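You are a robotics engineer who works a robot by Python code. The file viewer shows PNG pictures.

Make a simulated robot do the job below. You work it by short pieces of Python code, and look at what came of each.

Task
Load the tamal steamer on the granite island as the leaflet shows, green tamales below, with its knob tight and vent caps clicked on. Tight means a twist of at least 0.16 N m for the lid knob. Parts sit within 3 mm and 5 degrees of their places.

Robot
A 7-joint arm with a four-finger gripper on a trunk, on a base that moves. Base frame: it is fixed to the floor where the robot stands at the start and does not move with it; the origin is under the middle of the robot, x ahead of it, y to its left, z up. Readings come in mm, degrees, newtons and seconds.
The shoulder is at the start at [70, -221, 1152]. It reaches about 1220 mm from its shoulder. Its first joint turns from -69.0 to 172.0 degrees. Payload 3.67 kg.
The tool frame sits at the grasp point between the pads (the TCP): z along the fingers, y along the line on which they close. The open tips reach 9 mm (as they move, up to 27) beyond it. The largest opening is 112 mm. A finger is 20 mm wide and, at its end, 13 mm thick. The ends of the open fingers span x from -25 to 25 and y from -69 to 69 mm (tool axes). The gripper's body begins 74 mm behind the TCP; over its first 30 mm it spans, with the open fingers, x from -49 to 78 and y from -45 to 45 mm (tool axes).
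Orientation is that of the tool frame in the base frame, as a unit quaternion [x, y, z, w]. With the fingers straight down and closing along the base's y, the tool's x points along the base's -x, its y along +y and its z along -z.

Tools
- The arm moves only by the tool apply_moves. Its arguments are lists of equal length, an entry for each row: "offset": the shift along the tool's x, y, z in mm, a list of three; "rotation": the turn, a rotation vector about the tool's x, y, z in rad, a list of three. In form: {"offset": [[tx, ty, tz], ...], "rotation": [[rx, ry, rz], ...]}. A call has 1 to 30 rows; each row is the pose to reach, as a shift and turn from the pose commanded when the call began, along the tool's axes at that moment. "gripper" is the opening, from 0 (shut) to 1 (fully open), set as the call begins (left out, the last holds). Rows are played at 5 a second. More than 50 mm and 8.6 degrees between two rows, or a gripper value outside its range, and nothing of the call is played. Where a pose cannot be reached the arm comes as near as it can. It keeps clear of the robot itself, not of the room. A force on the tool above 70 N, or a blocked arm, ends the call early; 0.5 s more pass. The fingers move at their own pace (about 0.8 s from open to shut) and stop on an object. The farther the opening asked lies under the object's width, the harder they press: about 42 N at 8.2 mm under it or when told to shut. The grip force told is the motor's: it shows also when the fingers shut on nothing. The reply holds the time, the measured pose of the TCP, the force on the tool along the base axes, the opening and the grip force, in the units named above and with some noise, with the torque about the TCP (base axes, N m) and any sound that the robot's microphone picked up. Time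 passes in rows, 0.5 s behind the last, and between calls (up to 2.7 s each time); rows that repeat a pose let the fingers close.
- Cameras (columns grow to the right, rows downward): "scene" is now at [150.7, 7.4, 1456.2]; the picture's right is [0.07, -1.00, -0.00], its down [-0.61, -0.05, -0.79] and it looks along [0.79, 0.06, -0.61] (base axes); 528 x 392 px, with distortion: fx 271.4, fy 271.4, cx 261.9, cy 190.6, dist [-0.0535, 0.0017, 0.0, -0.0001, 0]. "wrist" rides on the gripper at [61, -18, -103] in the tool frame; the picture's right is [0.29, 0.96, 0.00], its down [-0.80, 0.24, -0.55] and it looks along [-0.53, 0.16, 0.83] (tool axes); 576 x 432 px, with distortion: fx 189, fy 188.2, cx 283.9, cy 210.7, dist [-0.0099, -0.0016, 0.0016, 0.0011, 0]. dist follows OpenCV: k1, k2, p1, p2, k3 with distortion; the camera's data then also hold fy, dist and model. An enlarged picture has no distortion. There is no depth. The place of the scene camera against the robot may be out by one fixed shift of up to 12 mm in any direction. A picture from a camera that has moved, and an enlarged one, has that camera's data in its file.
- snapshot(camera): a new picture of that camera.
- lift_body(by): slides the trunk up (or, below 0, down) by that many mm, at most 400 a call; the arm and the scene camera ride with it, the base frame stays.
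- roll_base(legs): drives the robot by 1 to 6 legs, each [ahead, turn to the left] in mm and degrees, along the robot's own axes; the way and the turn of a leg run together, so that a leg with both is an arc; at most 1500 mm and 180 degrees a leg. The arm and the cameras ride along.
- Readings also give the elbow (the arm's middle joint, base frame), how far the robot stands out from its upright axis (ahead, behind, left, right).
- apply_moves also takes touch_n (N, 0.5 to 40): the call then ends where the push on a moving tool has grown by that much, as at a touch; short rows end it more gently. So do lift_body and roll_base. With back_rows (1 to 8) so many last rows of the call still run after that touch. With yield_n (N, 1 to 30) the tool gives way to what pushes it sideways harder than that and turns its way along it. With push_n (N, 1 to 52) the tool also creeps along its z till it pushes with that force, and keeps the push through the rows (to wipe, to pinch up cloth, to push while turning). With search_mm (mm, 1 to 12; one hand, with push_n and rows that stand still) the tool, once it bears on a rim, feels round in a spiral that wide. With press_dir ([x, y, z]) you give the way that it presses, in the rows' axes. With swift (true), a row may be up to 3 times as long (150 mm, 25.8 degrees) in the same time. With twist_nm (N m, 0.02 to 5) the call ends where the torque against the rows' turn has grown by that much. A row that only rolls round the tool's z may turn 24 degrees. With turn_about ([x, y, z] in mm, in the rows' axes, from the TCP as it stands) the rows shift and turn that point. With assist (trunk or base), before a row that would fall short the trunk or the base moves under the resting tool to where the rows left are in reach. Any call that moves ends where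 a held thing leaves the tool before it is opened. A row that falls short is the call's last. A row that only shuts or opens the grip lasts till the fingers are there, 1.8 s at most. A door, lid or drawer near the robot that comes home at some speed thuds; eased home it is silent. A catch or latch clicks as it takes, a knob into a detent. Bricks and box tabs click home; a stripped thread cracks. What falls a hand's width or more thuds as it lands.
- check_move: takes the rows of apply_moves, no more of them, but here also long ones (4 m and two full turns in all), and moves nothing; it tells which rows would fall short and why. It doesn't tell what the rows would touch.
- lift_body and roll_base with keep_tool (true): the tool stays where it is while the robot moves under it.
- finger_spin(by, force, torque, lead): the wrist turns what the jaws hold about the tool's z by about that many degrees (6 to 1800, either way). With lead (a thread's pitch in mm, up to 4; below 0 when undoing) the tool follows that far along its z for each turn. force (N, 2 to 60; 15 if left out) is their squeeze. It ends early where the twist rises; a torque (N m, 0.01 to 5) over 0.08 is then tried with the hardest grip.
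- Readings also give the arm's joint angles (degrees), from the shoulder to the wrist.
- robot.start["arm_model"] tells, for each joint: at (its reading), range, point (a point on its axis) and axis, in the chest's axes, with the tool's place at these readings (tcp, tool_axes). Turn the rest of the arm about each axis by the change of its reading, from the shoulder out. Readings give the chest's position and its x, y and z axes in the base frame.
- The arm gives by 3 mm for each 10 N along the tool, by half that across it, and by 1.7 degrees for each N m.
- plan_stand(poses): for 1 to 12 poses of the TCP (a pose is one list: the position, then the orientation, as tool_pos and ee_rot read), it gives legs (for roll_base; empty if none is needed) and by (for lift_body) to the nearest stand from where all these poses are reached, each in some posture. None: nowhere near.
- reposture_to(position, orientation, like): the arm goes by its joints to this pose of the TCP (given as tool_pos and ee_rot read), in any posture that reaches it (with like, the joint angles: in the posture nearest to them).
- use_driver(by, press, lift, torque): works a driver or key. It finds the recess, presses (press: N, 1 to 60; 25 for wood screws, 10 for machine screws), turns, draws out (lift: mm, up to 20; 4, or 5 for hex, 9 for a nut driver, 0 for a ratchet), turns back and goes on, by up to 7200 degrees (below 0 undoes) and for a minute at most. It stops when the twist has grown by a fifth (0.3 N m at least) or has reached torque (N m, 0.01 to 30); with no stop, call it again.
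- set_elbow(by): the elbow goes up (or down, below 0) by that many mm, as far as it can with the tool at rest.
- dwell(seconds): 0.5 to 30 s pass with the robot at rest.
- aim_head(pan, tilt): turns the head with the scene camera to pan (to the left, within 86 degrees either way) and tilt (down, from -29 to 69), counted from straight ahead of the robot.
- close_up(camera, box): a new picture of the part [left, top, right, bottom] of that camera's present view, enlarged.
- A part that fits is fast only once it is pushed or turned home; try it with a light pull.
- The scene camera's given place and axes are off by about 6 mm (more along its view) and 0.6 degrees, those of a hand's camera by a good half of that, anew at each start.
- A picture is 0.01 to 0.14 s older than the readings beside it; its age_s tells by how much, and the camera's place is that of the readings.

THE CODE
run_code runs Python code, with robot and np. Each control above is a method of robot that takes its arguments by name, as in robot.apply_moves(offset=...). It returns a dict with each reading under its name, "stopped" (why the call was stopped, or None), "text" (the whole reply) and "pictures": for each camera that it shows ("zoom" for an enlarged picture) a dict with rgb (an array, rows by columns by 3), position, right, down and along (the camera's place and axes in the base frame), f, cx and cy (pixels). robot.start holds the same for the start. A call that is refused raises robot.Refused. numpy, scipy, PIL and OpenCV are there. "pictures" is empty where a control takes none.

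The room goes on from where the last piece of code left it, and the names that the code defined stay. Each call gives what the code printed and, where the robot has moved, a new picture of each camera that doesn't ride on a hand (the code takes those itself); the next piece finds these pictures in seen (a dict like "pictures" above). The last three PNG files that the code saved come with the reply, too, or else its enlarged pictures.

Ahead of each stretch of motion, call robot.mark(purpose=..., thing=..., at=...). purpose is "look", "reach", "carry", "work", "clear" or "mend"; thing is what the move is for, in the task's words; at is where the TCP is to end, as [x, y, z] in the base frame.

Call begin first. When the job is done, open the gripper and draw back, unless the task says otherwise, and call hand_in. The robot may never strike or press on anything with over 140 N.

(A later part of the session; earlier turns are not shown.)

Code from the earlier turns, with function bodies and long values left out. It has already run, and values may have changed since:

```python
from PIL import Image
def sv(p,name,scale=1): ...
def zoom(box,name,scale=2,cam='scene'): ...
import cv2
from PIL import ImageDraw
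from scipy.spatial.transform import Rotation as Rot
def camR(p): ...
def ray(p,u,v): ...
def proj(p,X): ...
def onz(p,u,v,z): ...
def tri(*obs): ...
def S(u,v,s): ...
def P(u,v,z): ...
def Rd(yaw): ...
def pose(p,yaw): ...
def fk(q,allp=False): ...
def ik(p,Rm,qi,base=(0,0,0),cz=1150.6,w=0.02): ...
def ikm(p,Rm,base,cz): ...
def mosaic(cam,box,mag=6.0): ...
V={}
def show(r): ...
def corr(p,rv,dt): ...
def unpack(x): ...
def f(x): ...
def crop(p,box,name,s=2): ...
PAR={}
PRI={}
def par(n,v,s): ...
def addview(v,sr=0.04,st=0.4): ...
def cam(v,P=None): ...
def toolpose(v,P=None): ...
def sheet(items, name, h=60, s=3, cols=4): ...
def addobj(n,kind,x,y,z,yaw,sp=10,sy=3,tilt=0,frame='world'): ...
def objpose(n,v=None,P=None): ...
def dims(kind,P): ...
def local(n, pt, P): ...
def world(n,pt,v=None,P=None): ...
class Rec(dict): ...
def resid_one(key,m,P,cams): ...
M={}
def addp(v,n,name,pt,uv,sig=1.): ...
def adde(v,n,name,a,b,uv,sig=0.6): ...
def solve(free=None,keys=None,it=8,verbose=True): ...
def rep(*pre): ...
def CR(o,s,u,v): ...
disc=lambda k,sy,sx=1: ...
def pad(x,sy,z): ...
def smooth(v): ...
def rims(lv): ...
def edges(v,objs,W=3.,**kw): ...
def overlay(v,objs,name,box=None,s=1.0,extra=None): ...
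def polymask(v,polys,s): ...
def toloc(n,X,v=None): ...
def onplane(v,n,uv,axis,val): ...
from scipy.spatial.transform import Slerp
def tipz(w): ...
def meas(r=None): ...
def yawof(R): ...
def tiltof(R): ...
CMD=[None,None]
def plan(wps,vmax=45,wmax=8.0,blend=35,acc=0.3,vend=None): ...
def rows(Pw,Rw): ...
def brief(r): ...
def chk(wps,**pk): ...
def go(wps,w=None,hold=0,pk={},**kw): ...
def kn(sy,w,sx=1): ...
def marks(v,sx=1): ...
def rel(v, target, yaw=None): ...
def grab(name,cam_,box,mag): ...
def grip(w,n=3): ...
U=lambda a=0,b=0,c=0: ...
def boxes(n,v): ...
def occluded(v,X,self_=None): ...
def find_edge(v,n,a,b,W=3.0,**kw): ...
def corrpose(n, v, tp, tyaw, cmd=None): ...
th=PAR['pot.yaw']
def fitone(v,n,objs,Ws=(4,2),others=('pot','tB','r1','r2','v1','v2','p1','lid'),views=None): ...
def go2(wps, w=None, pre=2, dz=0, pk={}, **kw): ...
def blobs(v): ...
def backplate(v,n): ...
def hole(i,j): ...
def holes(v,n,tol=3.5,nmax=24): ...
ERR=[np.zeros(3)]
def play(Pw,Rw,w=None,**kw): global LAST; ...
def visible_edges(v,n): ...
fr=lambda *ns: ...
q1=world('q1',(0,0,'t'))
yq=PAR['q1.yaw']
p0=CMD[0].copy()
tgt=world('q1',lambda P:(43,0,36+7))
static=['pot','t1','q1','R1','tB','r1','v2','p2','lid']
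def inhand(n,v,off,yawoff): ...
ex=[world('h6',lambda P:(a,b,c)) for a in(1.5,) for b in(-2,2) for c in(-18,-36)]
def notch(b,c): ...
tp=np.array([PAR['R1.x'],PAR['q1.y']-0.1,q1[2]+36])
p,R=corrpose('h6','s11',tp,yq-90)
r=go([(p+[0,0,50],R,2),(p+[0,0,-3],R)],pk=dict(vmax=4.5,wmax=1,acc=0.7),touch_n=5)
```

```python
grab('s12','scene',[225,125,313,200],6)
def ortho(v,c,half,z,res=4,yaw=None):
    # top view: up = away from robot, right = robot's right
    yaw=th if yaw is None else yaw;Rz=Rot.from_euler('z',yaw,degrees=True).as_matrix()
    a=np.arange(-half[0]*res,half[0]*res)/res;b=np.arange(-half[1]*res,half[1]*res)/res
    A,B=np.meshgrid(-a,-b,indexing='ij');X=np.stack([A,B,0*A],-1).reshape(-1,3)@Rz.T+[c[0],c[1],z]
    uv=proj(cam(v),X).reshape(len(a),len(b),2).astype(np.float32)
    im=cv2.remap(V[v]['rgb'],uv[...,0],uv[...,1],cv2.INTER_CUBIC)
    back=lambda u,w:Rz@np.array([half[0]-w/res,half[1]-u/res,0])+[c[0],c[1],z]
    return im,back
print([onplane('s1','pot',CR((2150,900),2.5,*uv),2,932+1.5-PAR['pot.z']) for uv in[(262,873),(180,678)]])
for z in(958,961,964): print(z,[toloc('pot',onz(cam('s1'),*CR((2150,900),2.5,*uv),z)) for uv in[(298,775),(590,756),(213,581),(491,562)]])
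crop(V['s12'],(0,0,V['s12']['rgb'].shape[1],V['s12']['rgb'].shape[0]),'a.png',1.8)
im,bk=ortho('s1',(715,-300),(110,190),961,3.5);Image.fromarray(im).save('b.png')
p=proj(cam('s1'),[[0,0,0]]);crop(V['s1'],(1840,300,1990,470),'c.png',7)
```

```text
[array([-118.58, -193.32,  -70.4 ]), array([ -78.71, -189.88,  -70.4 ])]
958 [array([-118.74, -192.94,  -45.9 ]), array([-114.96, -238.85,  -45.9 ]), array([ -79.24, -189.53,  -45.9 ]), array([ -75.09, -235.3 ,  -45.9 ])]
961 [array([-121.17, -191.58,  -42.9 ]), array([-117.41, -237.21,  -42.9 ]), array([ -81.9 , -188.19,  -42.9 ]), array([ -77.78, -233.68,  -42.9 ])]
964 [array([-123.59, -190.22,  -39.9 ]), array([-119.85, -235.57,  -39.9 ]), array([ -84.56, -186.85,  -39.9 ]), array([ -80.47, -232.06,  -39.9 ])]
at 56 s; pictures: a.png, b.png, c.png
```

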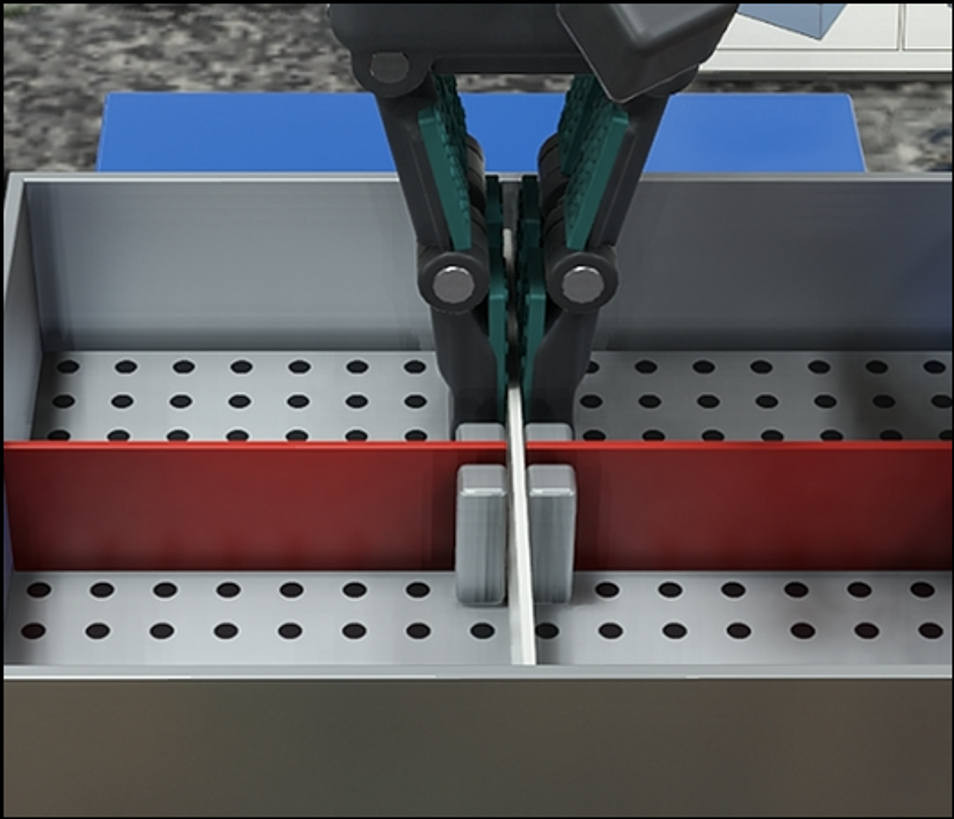

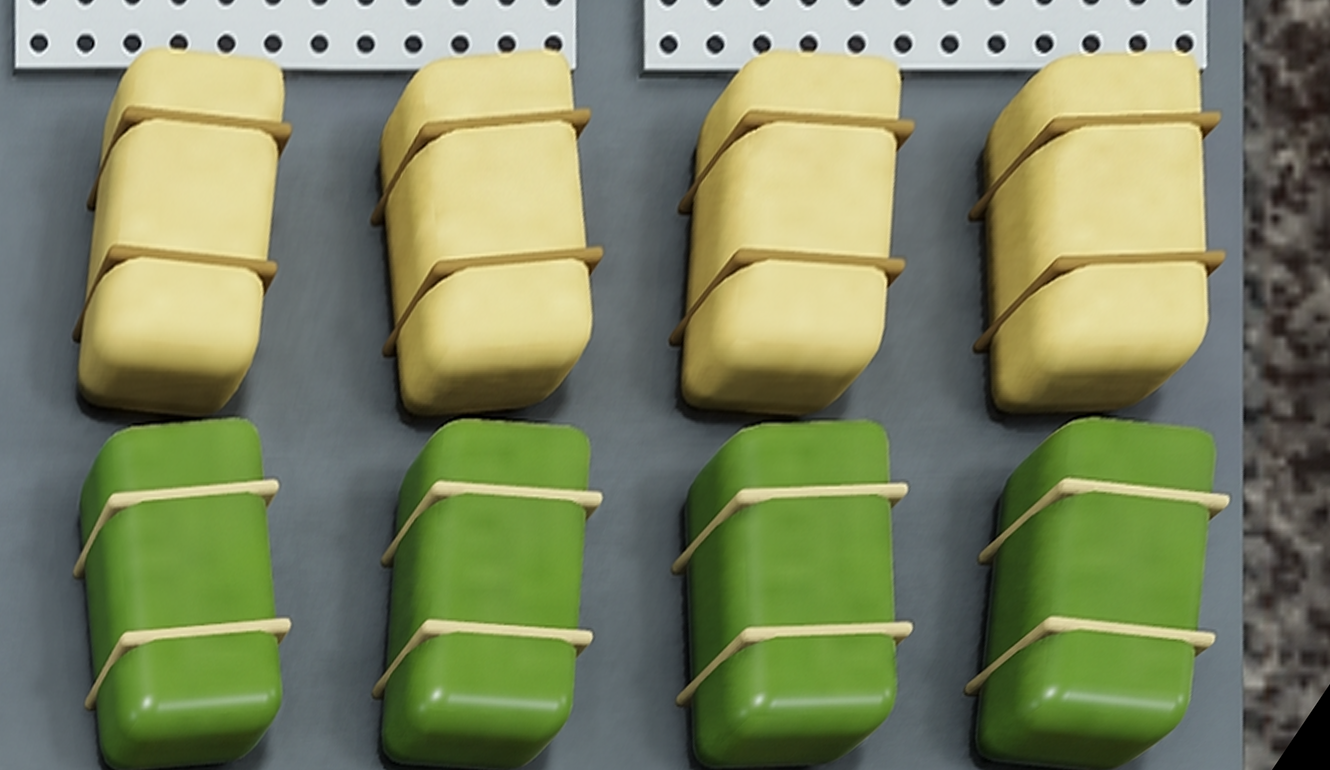

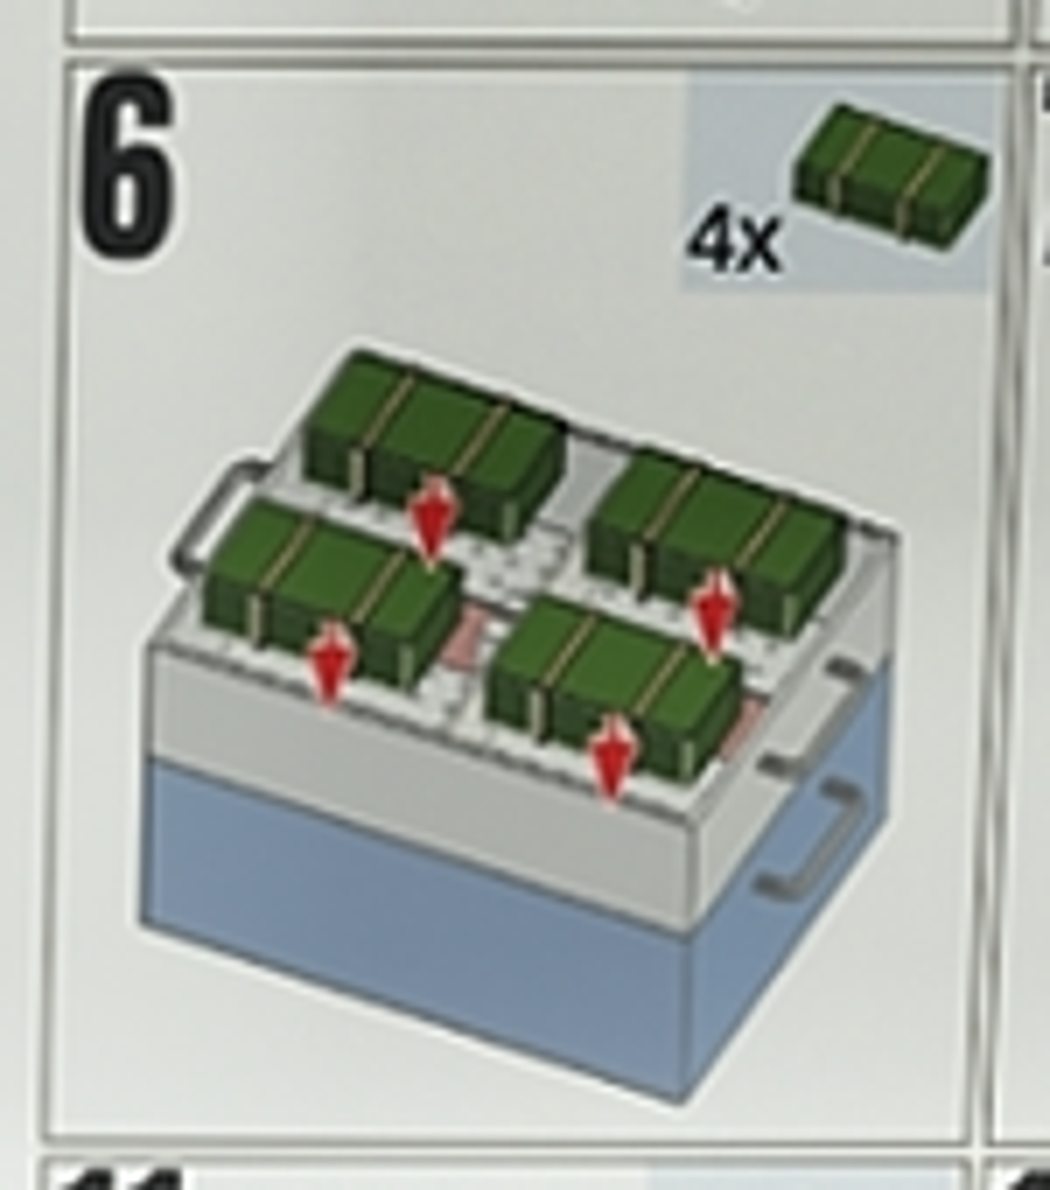

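```python
src=np.array([S(920,43,.5),S(1287,44,.5),S(1257,312,.5),S(913,312,.5)],np.float32)
dst=np.array([[0,0],[4200,0],[4200,2970],[0,2970]],np.float32)
Hh=cv2.getPerspectiveTransform(src,dst);L=cv2.warpPerspective(V['s1']['rgb'],Hh,(4200,2970),flags=cv2.INTER_CUBIC)
Image.fromarray(np.hstack([L[1350:2000,80:900],L[2230:2880,80:900]])).save('a.png')
tp={'g1':[(116,499),(274,486),(129,638),(286,625)],'g2':[(440,488),(598,497),(431,626),(588,636)],'g3':[(743,495),(903,489),(749,634),(907,628)],'g4':[(1067,486),(1224,500),(1053,624),(1210,638)],
'y1':[(129,113),(287,129),(115,251),(272,268)],'y2':[(427,130),(586,115),(441,268),(598,253)],'y3':[(750,118),(910,127),(742,256),(900,265)],'y4':[(1057,124),(1216,119),(1061,263),(1220,257)]}
par('tam.bw',22.6,1);par('tam.bl',20,1)
def bc(sx,sy): return lambda P:(sx*P['tam.bw'],sy*P['tam.bl'],0)
for n,q in tp.items():
    Xs=np.array([bk(*u) for u in q]);addobj(n,'tam',*Xs.mean(0)[:2],958.3,th-90,sp=6,sy=6);PRI[n+'.z']=(958.3,0.5)
    # local y = away from robot, local x = to the right
    for X,(sx,sy) in zip(Xs,[(-1,1),(1,1),(-1,-1),(1,-1)]): addp('s1',n,f'b{sx}{sy}',bc(sx,sy),proj(cam('s1'),X)[0],0.8)
solve(free=fr('tam',*tp),keys=[k for k in M if k[1] in tp]);rep('tam',*tp)
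ex=[world(n,bc(a,b)) for n in tp for a in(-1,1) for b in(-1,1)]
overlay('w0',[],'b.png',(0,50,560,540),2,extra=ex)
ex=[world(n,lambda P:(a*22,b*44,c)) for n in tp for a in(-1,1) for b in(-1,1) for c in(-1,)]+ex
overlay('s0',[],'c.png',(1740,780,2640,1160),1.6,extra=ex)
```

```text
n 64 median|r| 0.21
tam bw=22.73(0.06) bl=19.92(0.08)
g1 x=657.00(0.48) y=-172.80(0.27) z=958.36(0.49) yaw=-80.72(0.34)
g2 x=663.88(0.49) y=-262.50(0.35) z=958.27(0.49) yaw=-89.36(0.33)
g3 x=670.53(0.49) y=-351.59(0.43) z=958.38(0.49) yaw=-83.65(0.33)
g4 x=677.24(0.50) y=-441.38(0.52) z=958.25(0.49) yaw=-91.06(0.32)
y1 x=763.50(0.60) y=-164.67(0.27) z=958.34(0.49) yaw=-91.65(0.39)
y2 x=769.85(0.61) y=-254.15(0.35) z=958.34(0.49) yaw=-80.38(0.39)
y3 x=776.56(0.61) y=-343.66(0.43) z=958.34(0.49) yaw=-89.33(0.39)
y4 x=783.48(0.62) y=-433.31(0.52) z=958.35(0.49) yaw=-84.02(0.37)
at 56 s; pictures: a.png, b.png, c.png
```

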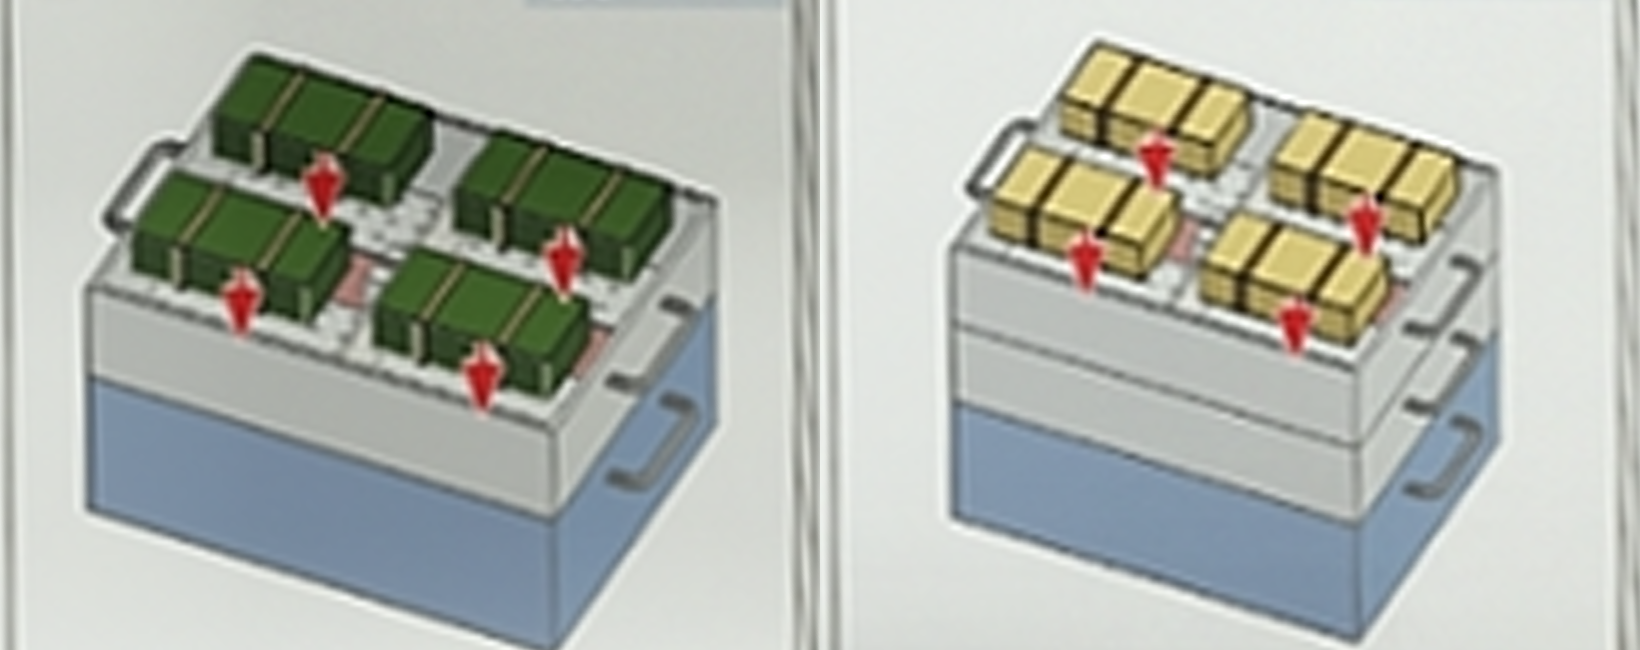

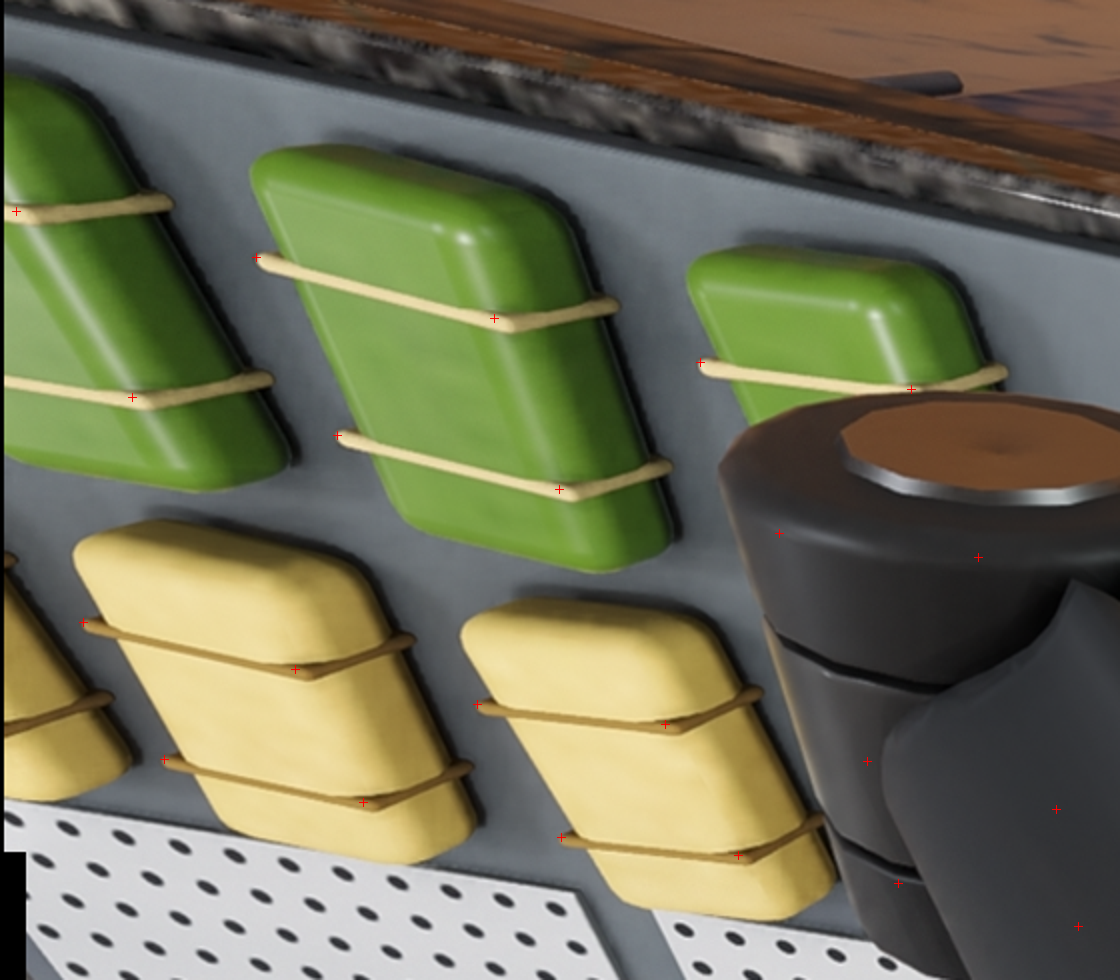

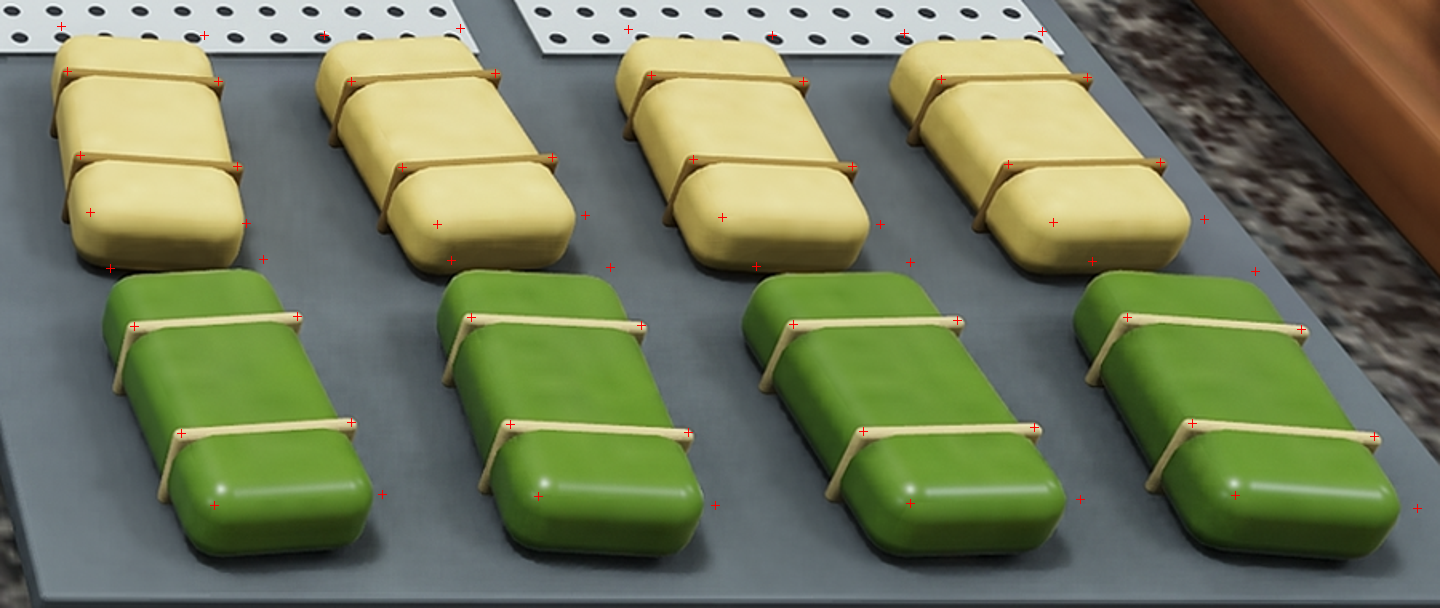

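```python
for n,q in {'g2':[((1,-1),(264,261)),((-1,-1),(510,324)),((1,1),(345,439)),((-1,1),(573,493))],'g1':[((1,-1),(707,368))],'y2':[((1,-1),(90,626)),((-1,-1),(308,673)),((1,1),(171,763)),((-1,1),(375,805))],'y1':[((1,-1),(484,708)),((-1,-1),(675,727)),((1,1),(568,840)),((-1,1),(748,858))],'g3':[((-1,-1),(32,215)),((-1,1),(147,402))]}.items():
    for sg,uv in q: addp('w0',n,f'b{sg}',bc(*sg),CR((0,50),2,*uv),1.2)
for n in tp: PRI[n+'.z']=(957.5,0.6)
solve(free=fr('tam',*tp),keys=[k for k in M if k[1] in tp]);rep('tam',*tp)
def toolplane(v,x,res=8,yr=(-45,45),zr=(-60,35),name='a.png'):
    R_,t_=toolpose(v);ys=np.arange(yr[0]*res,yr[1]*res)/res;zs=np.arange(zr[0]*res,zr[1]*res)/res
    Zg,Yg=np.meshgrid(zs,ys,indexing='ij');X=np.stack([0*Zg+x,Yg,Zg],-1).reshape(-1,3)@R_.T+t_
    uv=proj(cam(v),X).reshape(len(zs),len(ys),2).astype(np.float32)
    a=cv2.remap(V[v]['rgb'],uv[...,0],uv[...,1],cv2.INTER_CUBIC);a=(255*(a/255.)**0.6).astype('uint8')
    im=Image.fromarray(a);d=ImageDraw.Draw(im)
    for y in range(yr[0],yr[1],5):
        for z in range(zr[0],zr[1],5):
            d.ellipse([(y-yr[0])*res-1,(z-zr[0])*res-1,(y-yr[0])*res+1,(z-zr[0])*res+1],fill=(255,0,0))
            if y==yr[0]: d.text((2,(z-zr[0])*res),str(z),fill=(255,255,0))
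        d.text(((y-yr[0])*res,2),str(y),fill=(255,255,0))
    im.save(name)
toolplane('s11',24,10,(-35,35),(-55,35),'a.png');toolplane('s0',24,8,(-90,90),(-70,25),'b.png')
```

```text
n 94 median|r| 0.36
  bad (('w0', 'g2', 'b(-1, -1)'), [-3.8, -0.4])
  bad (('w0', 'y2', 'b(1, -1)'), [162.3, 33.0])
  bad (('w0', 'y2', 'b(-1, -1)'), [149.5, 21.8])
  bad (('w0', 'y2', 'b(1, 1)'), [163.3, 31.4])
  bad (('w0', 'y2', 'b(-1, 1)'), [152.0, 21.4])
  bad (('w0', 'y1', 'b(1, -1)'), [160.5, 22.5])
  bad (('w0', 'y1', 'b(-1, -1)'), [159.7, 34.6])
  bad (('w0', 'y1', 'b(1, 1)'), [138.3, 18.3])
  bad (('w0', 'y1', 'b(-1, 1)'), [138.1, 29.0])
  bad (('w0', 'g3', 'b(-1, -1)'), [-3.5, 0.2])
tam bw=22.80(0.06) bl=19.97(0.07)
g1 x=658.30(0.43) y=-173.37(0.27) z=956.95(0.46) yaw=-80.69(0.33)
g2 x=665.46(0.31) y=-263.46(0.30) z=956.53(0.34) yaw=-89.42(0.29)
g3 x=672.04(0.41) y=-352.81(0.40) z=956.72(0.44) yaw=-83.72(0.32)
g4 x=678.01(0.58) y=-442.20(0.60) z=957.42(0.58) yaw=-91.03(0.32)
y1 x=764.17(0.69) y=-164.95(0.30) z=957.68(0.59) yaw=-91.65(0.39)
y2 x=770.52(0.70) y=-254.53(0.40) z=957.70(0.59) yaw=-80.35(0.39)
y3 x=777.45(0.71) y=-344.27(0.50) z=957.56(0.59) yaw=-89.32(0.39)
y4 x=784.38(0.72) y=-434.06(0.60) z=957.57(0.58) yaw=-84.00(0.37)
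at 56 s; pictures: a.png, b.png
```

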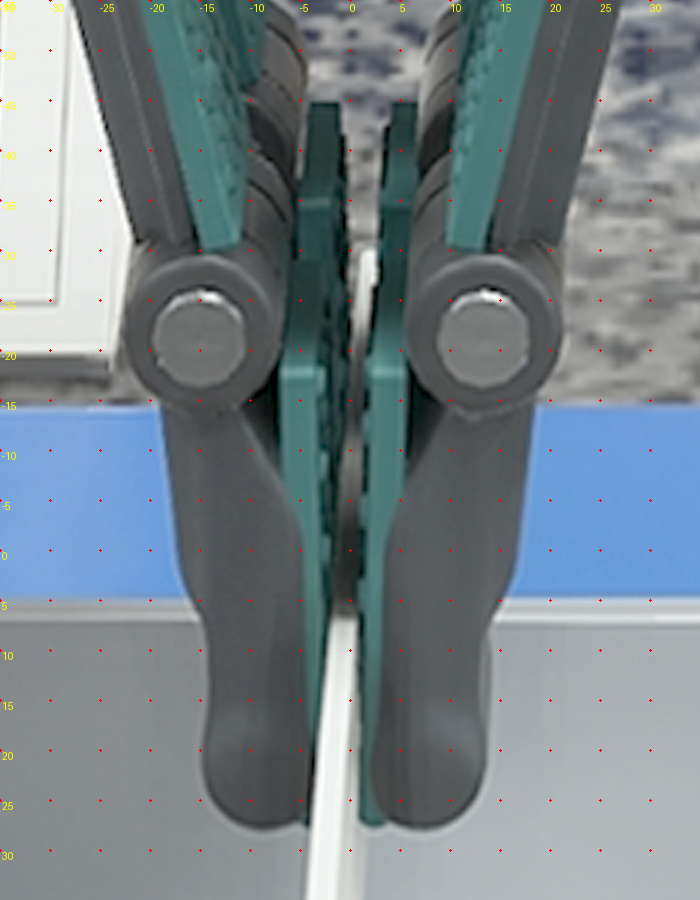

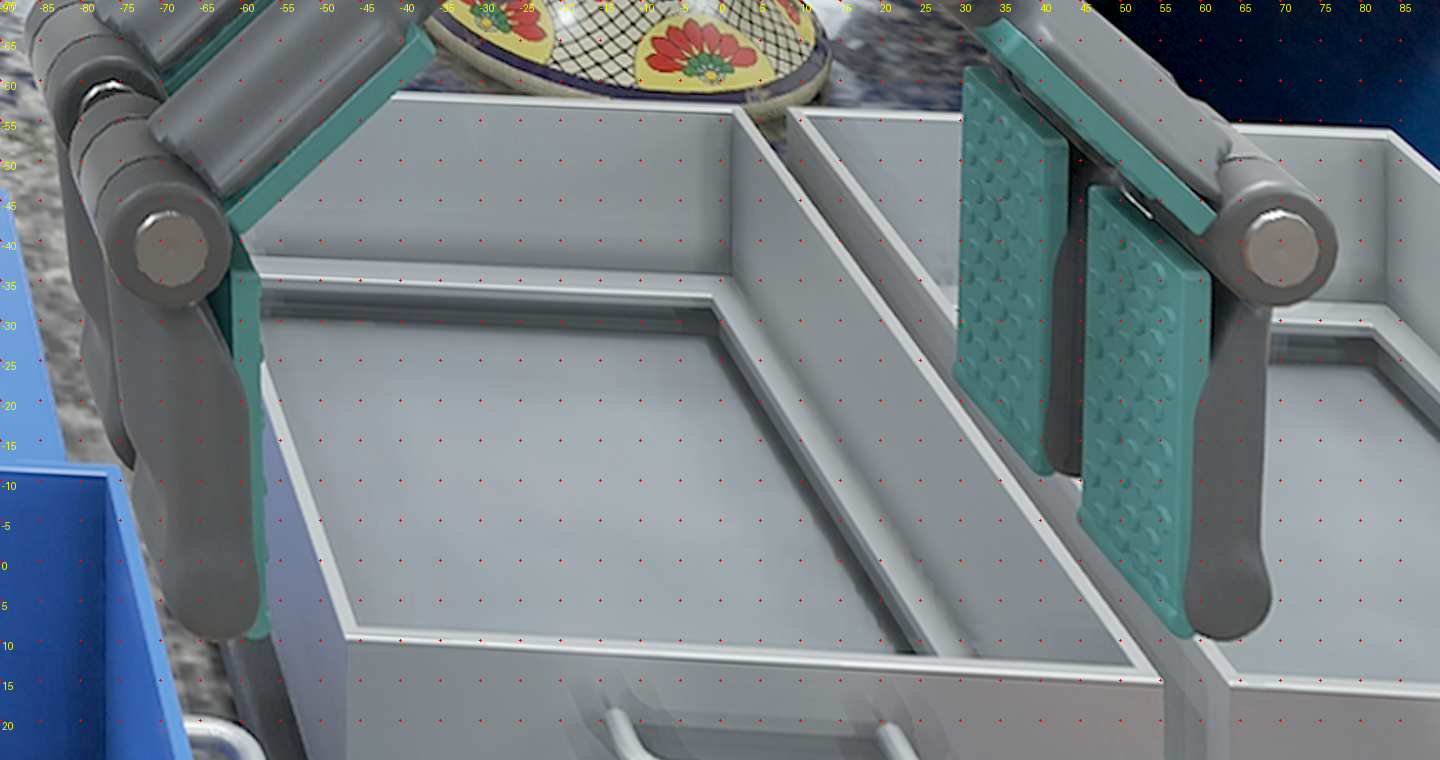

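```python
for k in list(M):
    if k[0]=='w0' and k[1] in('y1','y2'):
        m=M.pop(k);M[('w0',{'y1':'y2','y2':'y3'}[k[1]],k[2]+'x')]=m
for n in tp: PRI[n+'.z']=(957.0,0.4)
solve(free=fr('tam',*tp),keys=[k for k in M if k[1] in tp]);rep(*tp)
def tgrasp(n): return np.array([PAR[n+'.x'],PAR[n+'.y'],969.]),PAR[n+'.yaw']+90
g,gy=tgrasp('g1');p0=CMD[0].copy()
robot.mark(purpose='reach',thing='green tamal 1',at=g.tolist())
go2([(p0+[0,0,62],CMD[1],18),(g+[15,35,150],gy,45),(g+[0,0,36],gy)],w=60,dz=0.3)
grab('s13','scene',[190,110,440,250],6);grab('w13','wrist',[100,0,500,330],3)
addobj('W1','wht',*(q1+[0,0,36]),yq-90,sp=2,sy=1,tilt=0.3)
static=['pot','t1','q1','R1','W1','tB','r1','v2','p2','lid']
V['s13']['objs']=V['w13']['objs']=static
overlay('s13',['t1','R1','W1'],'a.png',None,0.9);overlay('w13',['pot','t1'],'b.png',None,1,extra=[world(n,bc(a,b)) for n in('g1','g2','y1') for a in(-1,1) for b in(-1,1)])
```

```text
n 94 median|r| 0.23
  bad (('w0', 'g2', 'b(-1, -1)'), [-3.7, -0.4])
g1 x=658.46(0.35) y=-173.44(0.23) z=956.77(0.35) yaw=-80.68(0.33)
g2 x=665.47(0.28) y=-263.45(0.27) z=956.53(0.29) yaw=-89.40(0.29)
g3 x=672.11(0.34) y=-352.86(0.33) z=956.64(0.34) yaw=-83.70(0.32)
g4 x=678.44(0.42) y=-442.64(0.44) z=956.97(0.40) yaw=-91.00(0.32)
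y1 x=764.96(0.51) y=-165.22(0.25) z=957.02(0.40) yaw=-91.63(0.39)
y2 x=771.84(0.39) y=-255.04(0.29) z=956.58(0.32) yaw=-80.33(0.34)
y3 x=778.63(0.38) y=-344.91(0.33) z=956.57(0.30) yaw=-89.31(0.34)
y4 x=785.00(0.52) y=-434.58(0.44) z=957.03(0.40) yaw=-83.98(0.37)
rows 13
t=60.5 stop=None pos=[656.7, -174.0, 1009.0] F=[-0.3, 0.3, 1.2] T=[0.02, -0.05, 0.01] w=60.1 g=0.0 q=[166.6, 51.8, 8.6, 135.3, -66.7, -59.8, 54.7]
   > joints allow a turn about the tool's z of: [220.0, -230.0]
   tcp [ 656.18 -173.52 1009.23] yaw 9.01 tilt [-0.33  0.08] err [-2.28 -0.08  4.23] yawerr -0.3
at 60 s; pictures: scene, a.png, b.png
```

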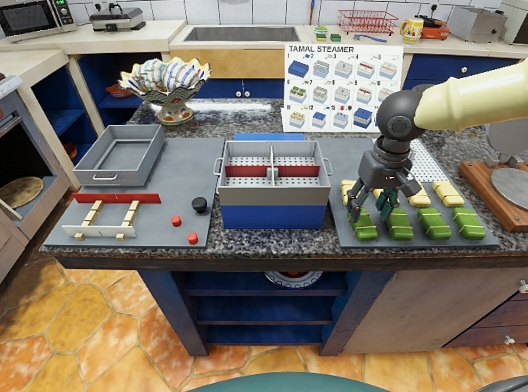

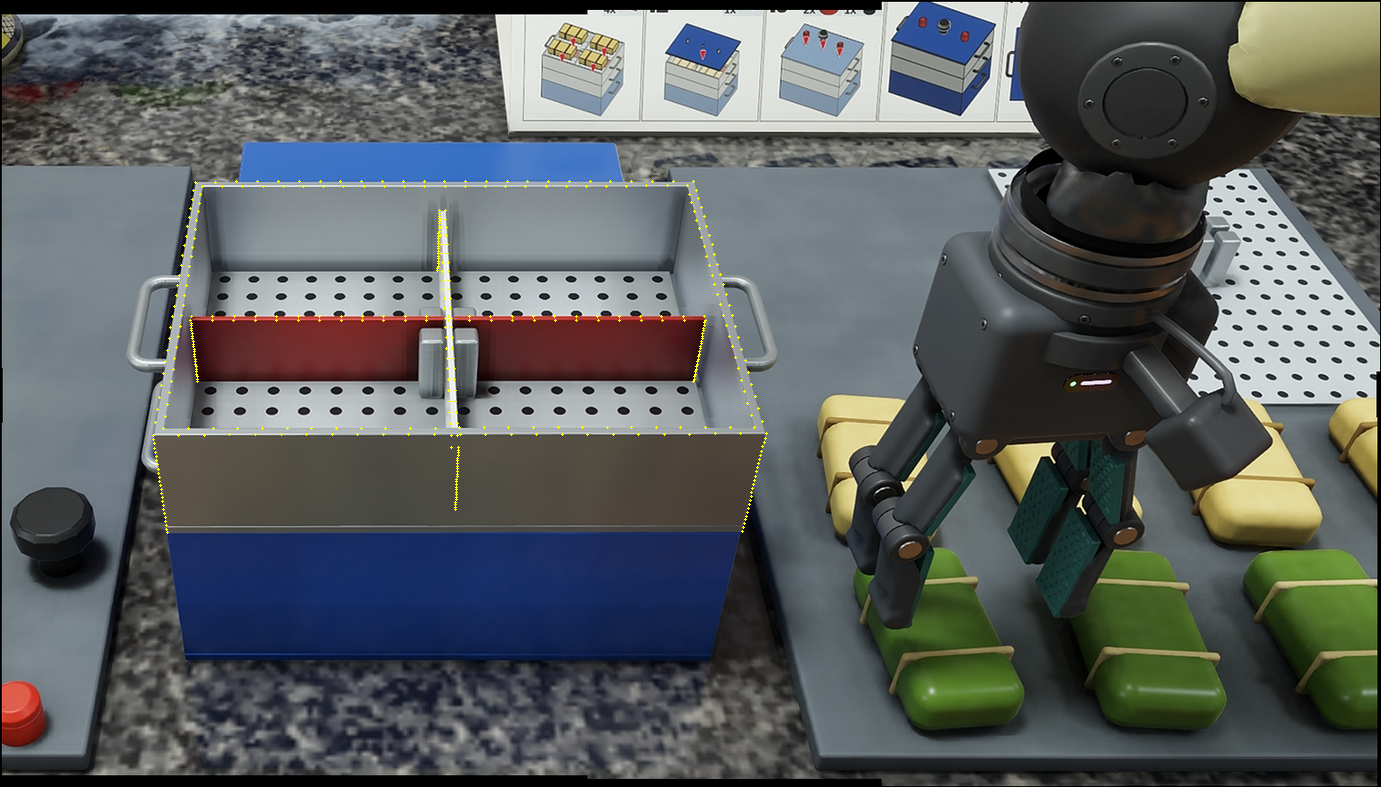

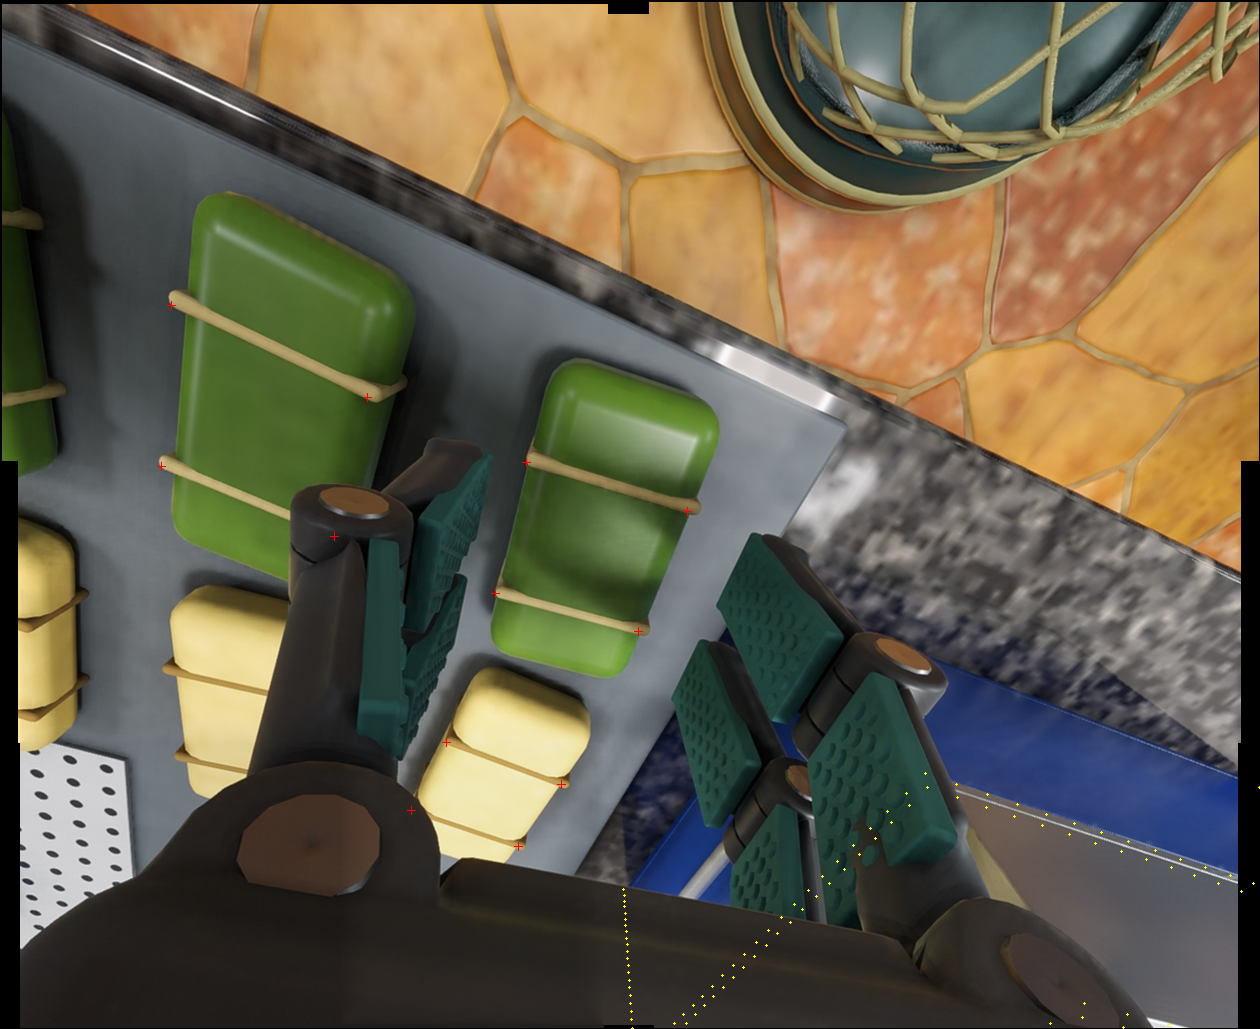

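```python
for n,q in {'g1':[((1,-1),(532,457)),((-1,-1),(694,506)),((1,1),(502,591)),((-1,1),(644,629))],'g2':[((1,-1),(176,298)),((-1,-1),(377,393)),((1,1),(166,462))],'y1':[((-1,-1),(564,783)),((-1,1),(521,844))],'y2':[((1,-1),(168,669)),((1,1),(180,756))]}.items():
    for sg,uv in q: addp('w13',n,f'b{sg}',bc(*sg),uv,1.2)
solve(free=fr('tam','w13',*tp),keys=[k for k in M if k[1] in tp]);rep('w13','g1','g2','y1')
_play=play
def play(Pw,Rw,w=None,**kw):
    r=_play(Pw,Rw,w,**kw)
    if not r['stopped'] and np.linalg.norm(r['force'])<3.5 and len(Pw)>6 and not kw.get('push_n'):
        p,R=meas();CMD[0]=CMD[0]+ERR[0];ERR[0]=np.zeros(3);CMD[1]=Rot.from_rotvec(0.6*(R*CMD[1].inv()).as_rotvec())*CMD[1]
    return r
g,gy=tgrasp('g1');p,R=rel('w13',g,gy);print(g,p,yawof(R),tiltof(R))
go([(p,R)],pk=dict(vmax=20,acc=0.5))
r=grip(39.5,2)
```

```text
n 116 median|r| 0.25
  bad (('w0', 'g2', 'b(-1, -1)'), [-3.8, -0.8])
w13 rx=-0.02(0.04) ry=-0.03(0.04) rz=-0.01(0.04) x=-1.03(0.22) y=0.76(0.18) z=0.27(0.26)
g1 x=657.97(0.24) y=-173.20(0.16) z=957.13(0.27) yaw=-80.63(0.24)
g2 x=665.07(0.23) y=-263.14(0.23) z=956.82(0.27) yaw=-89.54(0.22)
y1 x=764.94(0.40) y=-165.22(0.19) z=957.00(0.33) yaw=-91.62(0.35)
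[ 657.97 -173.2   969.  ] [ 659.57 -172.98  964.32] 9.687217643813254 [ 0.34 -0.05]
rows 4
t=61.7 stop=None pos=[659.0, -172.1, 967.2] F=[0.1, -1.0, 0.4] T=[-0.03, 0.02, 0.01] w=60.1 g=0.0 q=[162.0, 51.7, 7.6, 135.8, -71.2, -55.2, 56.3]
   > joints allow a turn about the tool's z of: [220.0, -230.0]
   tcp [ 658.43 -172.73  967.08] yaw 9.52 tilt [0.26 0.17] err [-1.14  0.24  2.76] yawerr -0.17
t=62.7 stop=None pos=[659.0, -172.8, 969.3] F=[-0.1, 0.9, 4.8] T=[-0.04, 0.01, -0.03] w=42.5 g=13.9 q=[162.2, 51.7, 7.6, 135.8, -71.1, -55.3, 56.2]
   > mean force: [-0.28, 0.01, 2.31]
   > joints allow a turn about the tool's z of: [220.0, -230.0]
   tcp [ 658.71 -173.23  969.1 ] yaw 9.5 tilt [0.28 0.14] err [-0.85 -0.25  4.78] yawerr -0.19
at 63 s; pictures: scene
```

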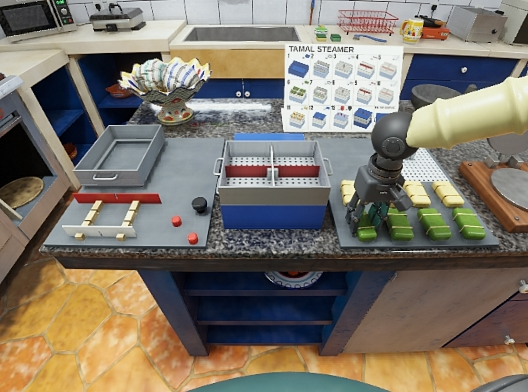

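```python
def tplace(T,Q,sx,sy,lean=2.0):
    yy=PAR[T+'.yaw'];c=(world(T,lambda P:(sx*43.8,sy*62,0))+world(Q,lambda P:(sx*43.8,sy*62,0)))/2;c[2]=PAR[Q+'.z']+13
    R=Rot.from_euler('z',yy,degrees=True)*Rot.from_euler('y',-sx*lean,degrees=True)*Rd(90)
    return c,R
def tcarry(name,T,Q,sx,sy):
    c,R=tplace(T,Q,sx,sy);p=c+R.apply([0,0,-24.5]);p0=CMD[0].copy();R0=CMD[1]
    robot.mark(purpose='carry',thing=name,at=p.tolist())
    hz=p[2]+58;up=hz+8-p0[2]
    mid=lambda f:Slerp([0,1],Rot.concatenate([R0,R]))(f)
    d=p-p0;d[2]=0;d/=np.linalg.norm(d)
    return go([(p0+[0,0,40],R0,15),(p0+[0,0,up]+d*10,mid(0.25),35),(p+[0,0,70]-d*22,mid(0.9),18),(p+[0,0,58],R)],pk=dict(vmax=42,acc=0.28))
def tview(v,objs):
    grab(v,'wrist',[100,0,500,330],3);V[v]['objs']=objs
    n=holes(v,objs[2],3.5)
    solve(free=fr(v),keys=[k for k in M if k[0]==v],verbose=False) if n else None
    for W in(4,2):
        edges(v,[objs[1],objs[3],objs[4]],W);solve(free=fr(v),keys=[k for k in M if k[0]==v],verbose=W==2)
    print('holes',n);rep(v)
tcarry('green tamal 1','t1','q1',1,1)
tview('w14',static)
R_,t_=toolpose('w14');exp=[t_+R_@np.array([a*20,b*22.8,12.2]) for a in(-1,1) for b in(-1,1)]+[t_+R_@np.array([43,b*14,z]) for b in(-1,1) for z in(20,)]
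overlay('w14',['t1','R1','W1'],'b.png',None,1,extra=exp)
grab('s14','scene',[190,100,350,240],6);overlay('s14',['t1'],'a.png',None,1.2,extra=exp)
```

```text
rows 15
t=66.2 stop=None pos=[774.2, 113.9, 1109.1] F=[-0.5, 0.6, -0.9] T=[0.02, 0.01, -0.03] w=42.5 g=13.0 q=[133.8, 33.1, 54.0, 107.7, -59.4, -72.9, -18.6]
   > joints allow a turn about the tool's z of: [250.0, -160.0]
   tcp [ 774.86  114.37 1108.37] yaw 94.24 tilt [-0.11 -1.82] err [-0.23  0.4   1.66] yawerr -0.32
n 66 median|r| 0.34
holes 64
w14 rx=0.01(0.03) ry=0.04(0.03) rz=-0.05(0.03) x=0.84(0.12) y=-0.10(0.13) z=-0.93(0.11)
at 66 s; pictures: scene, b.png, a.png
```

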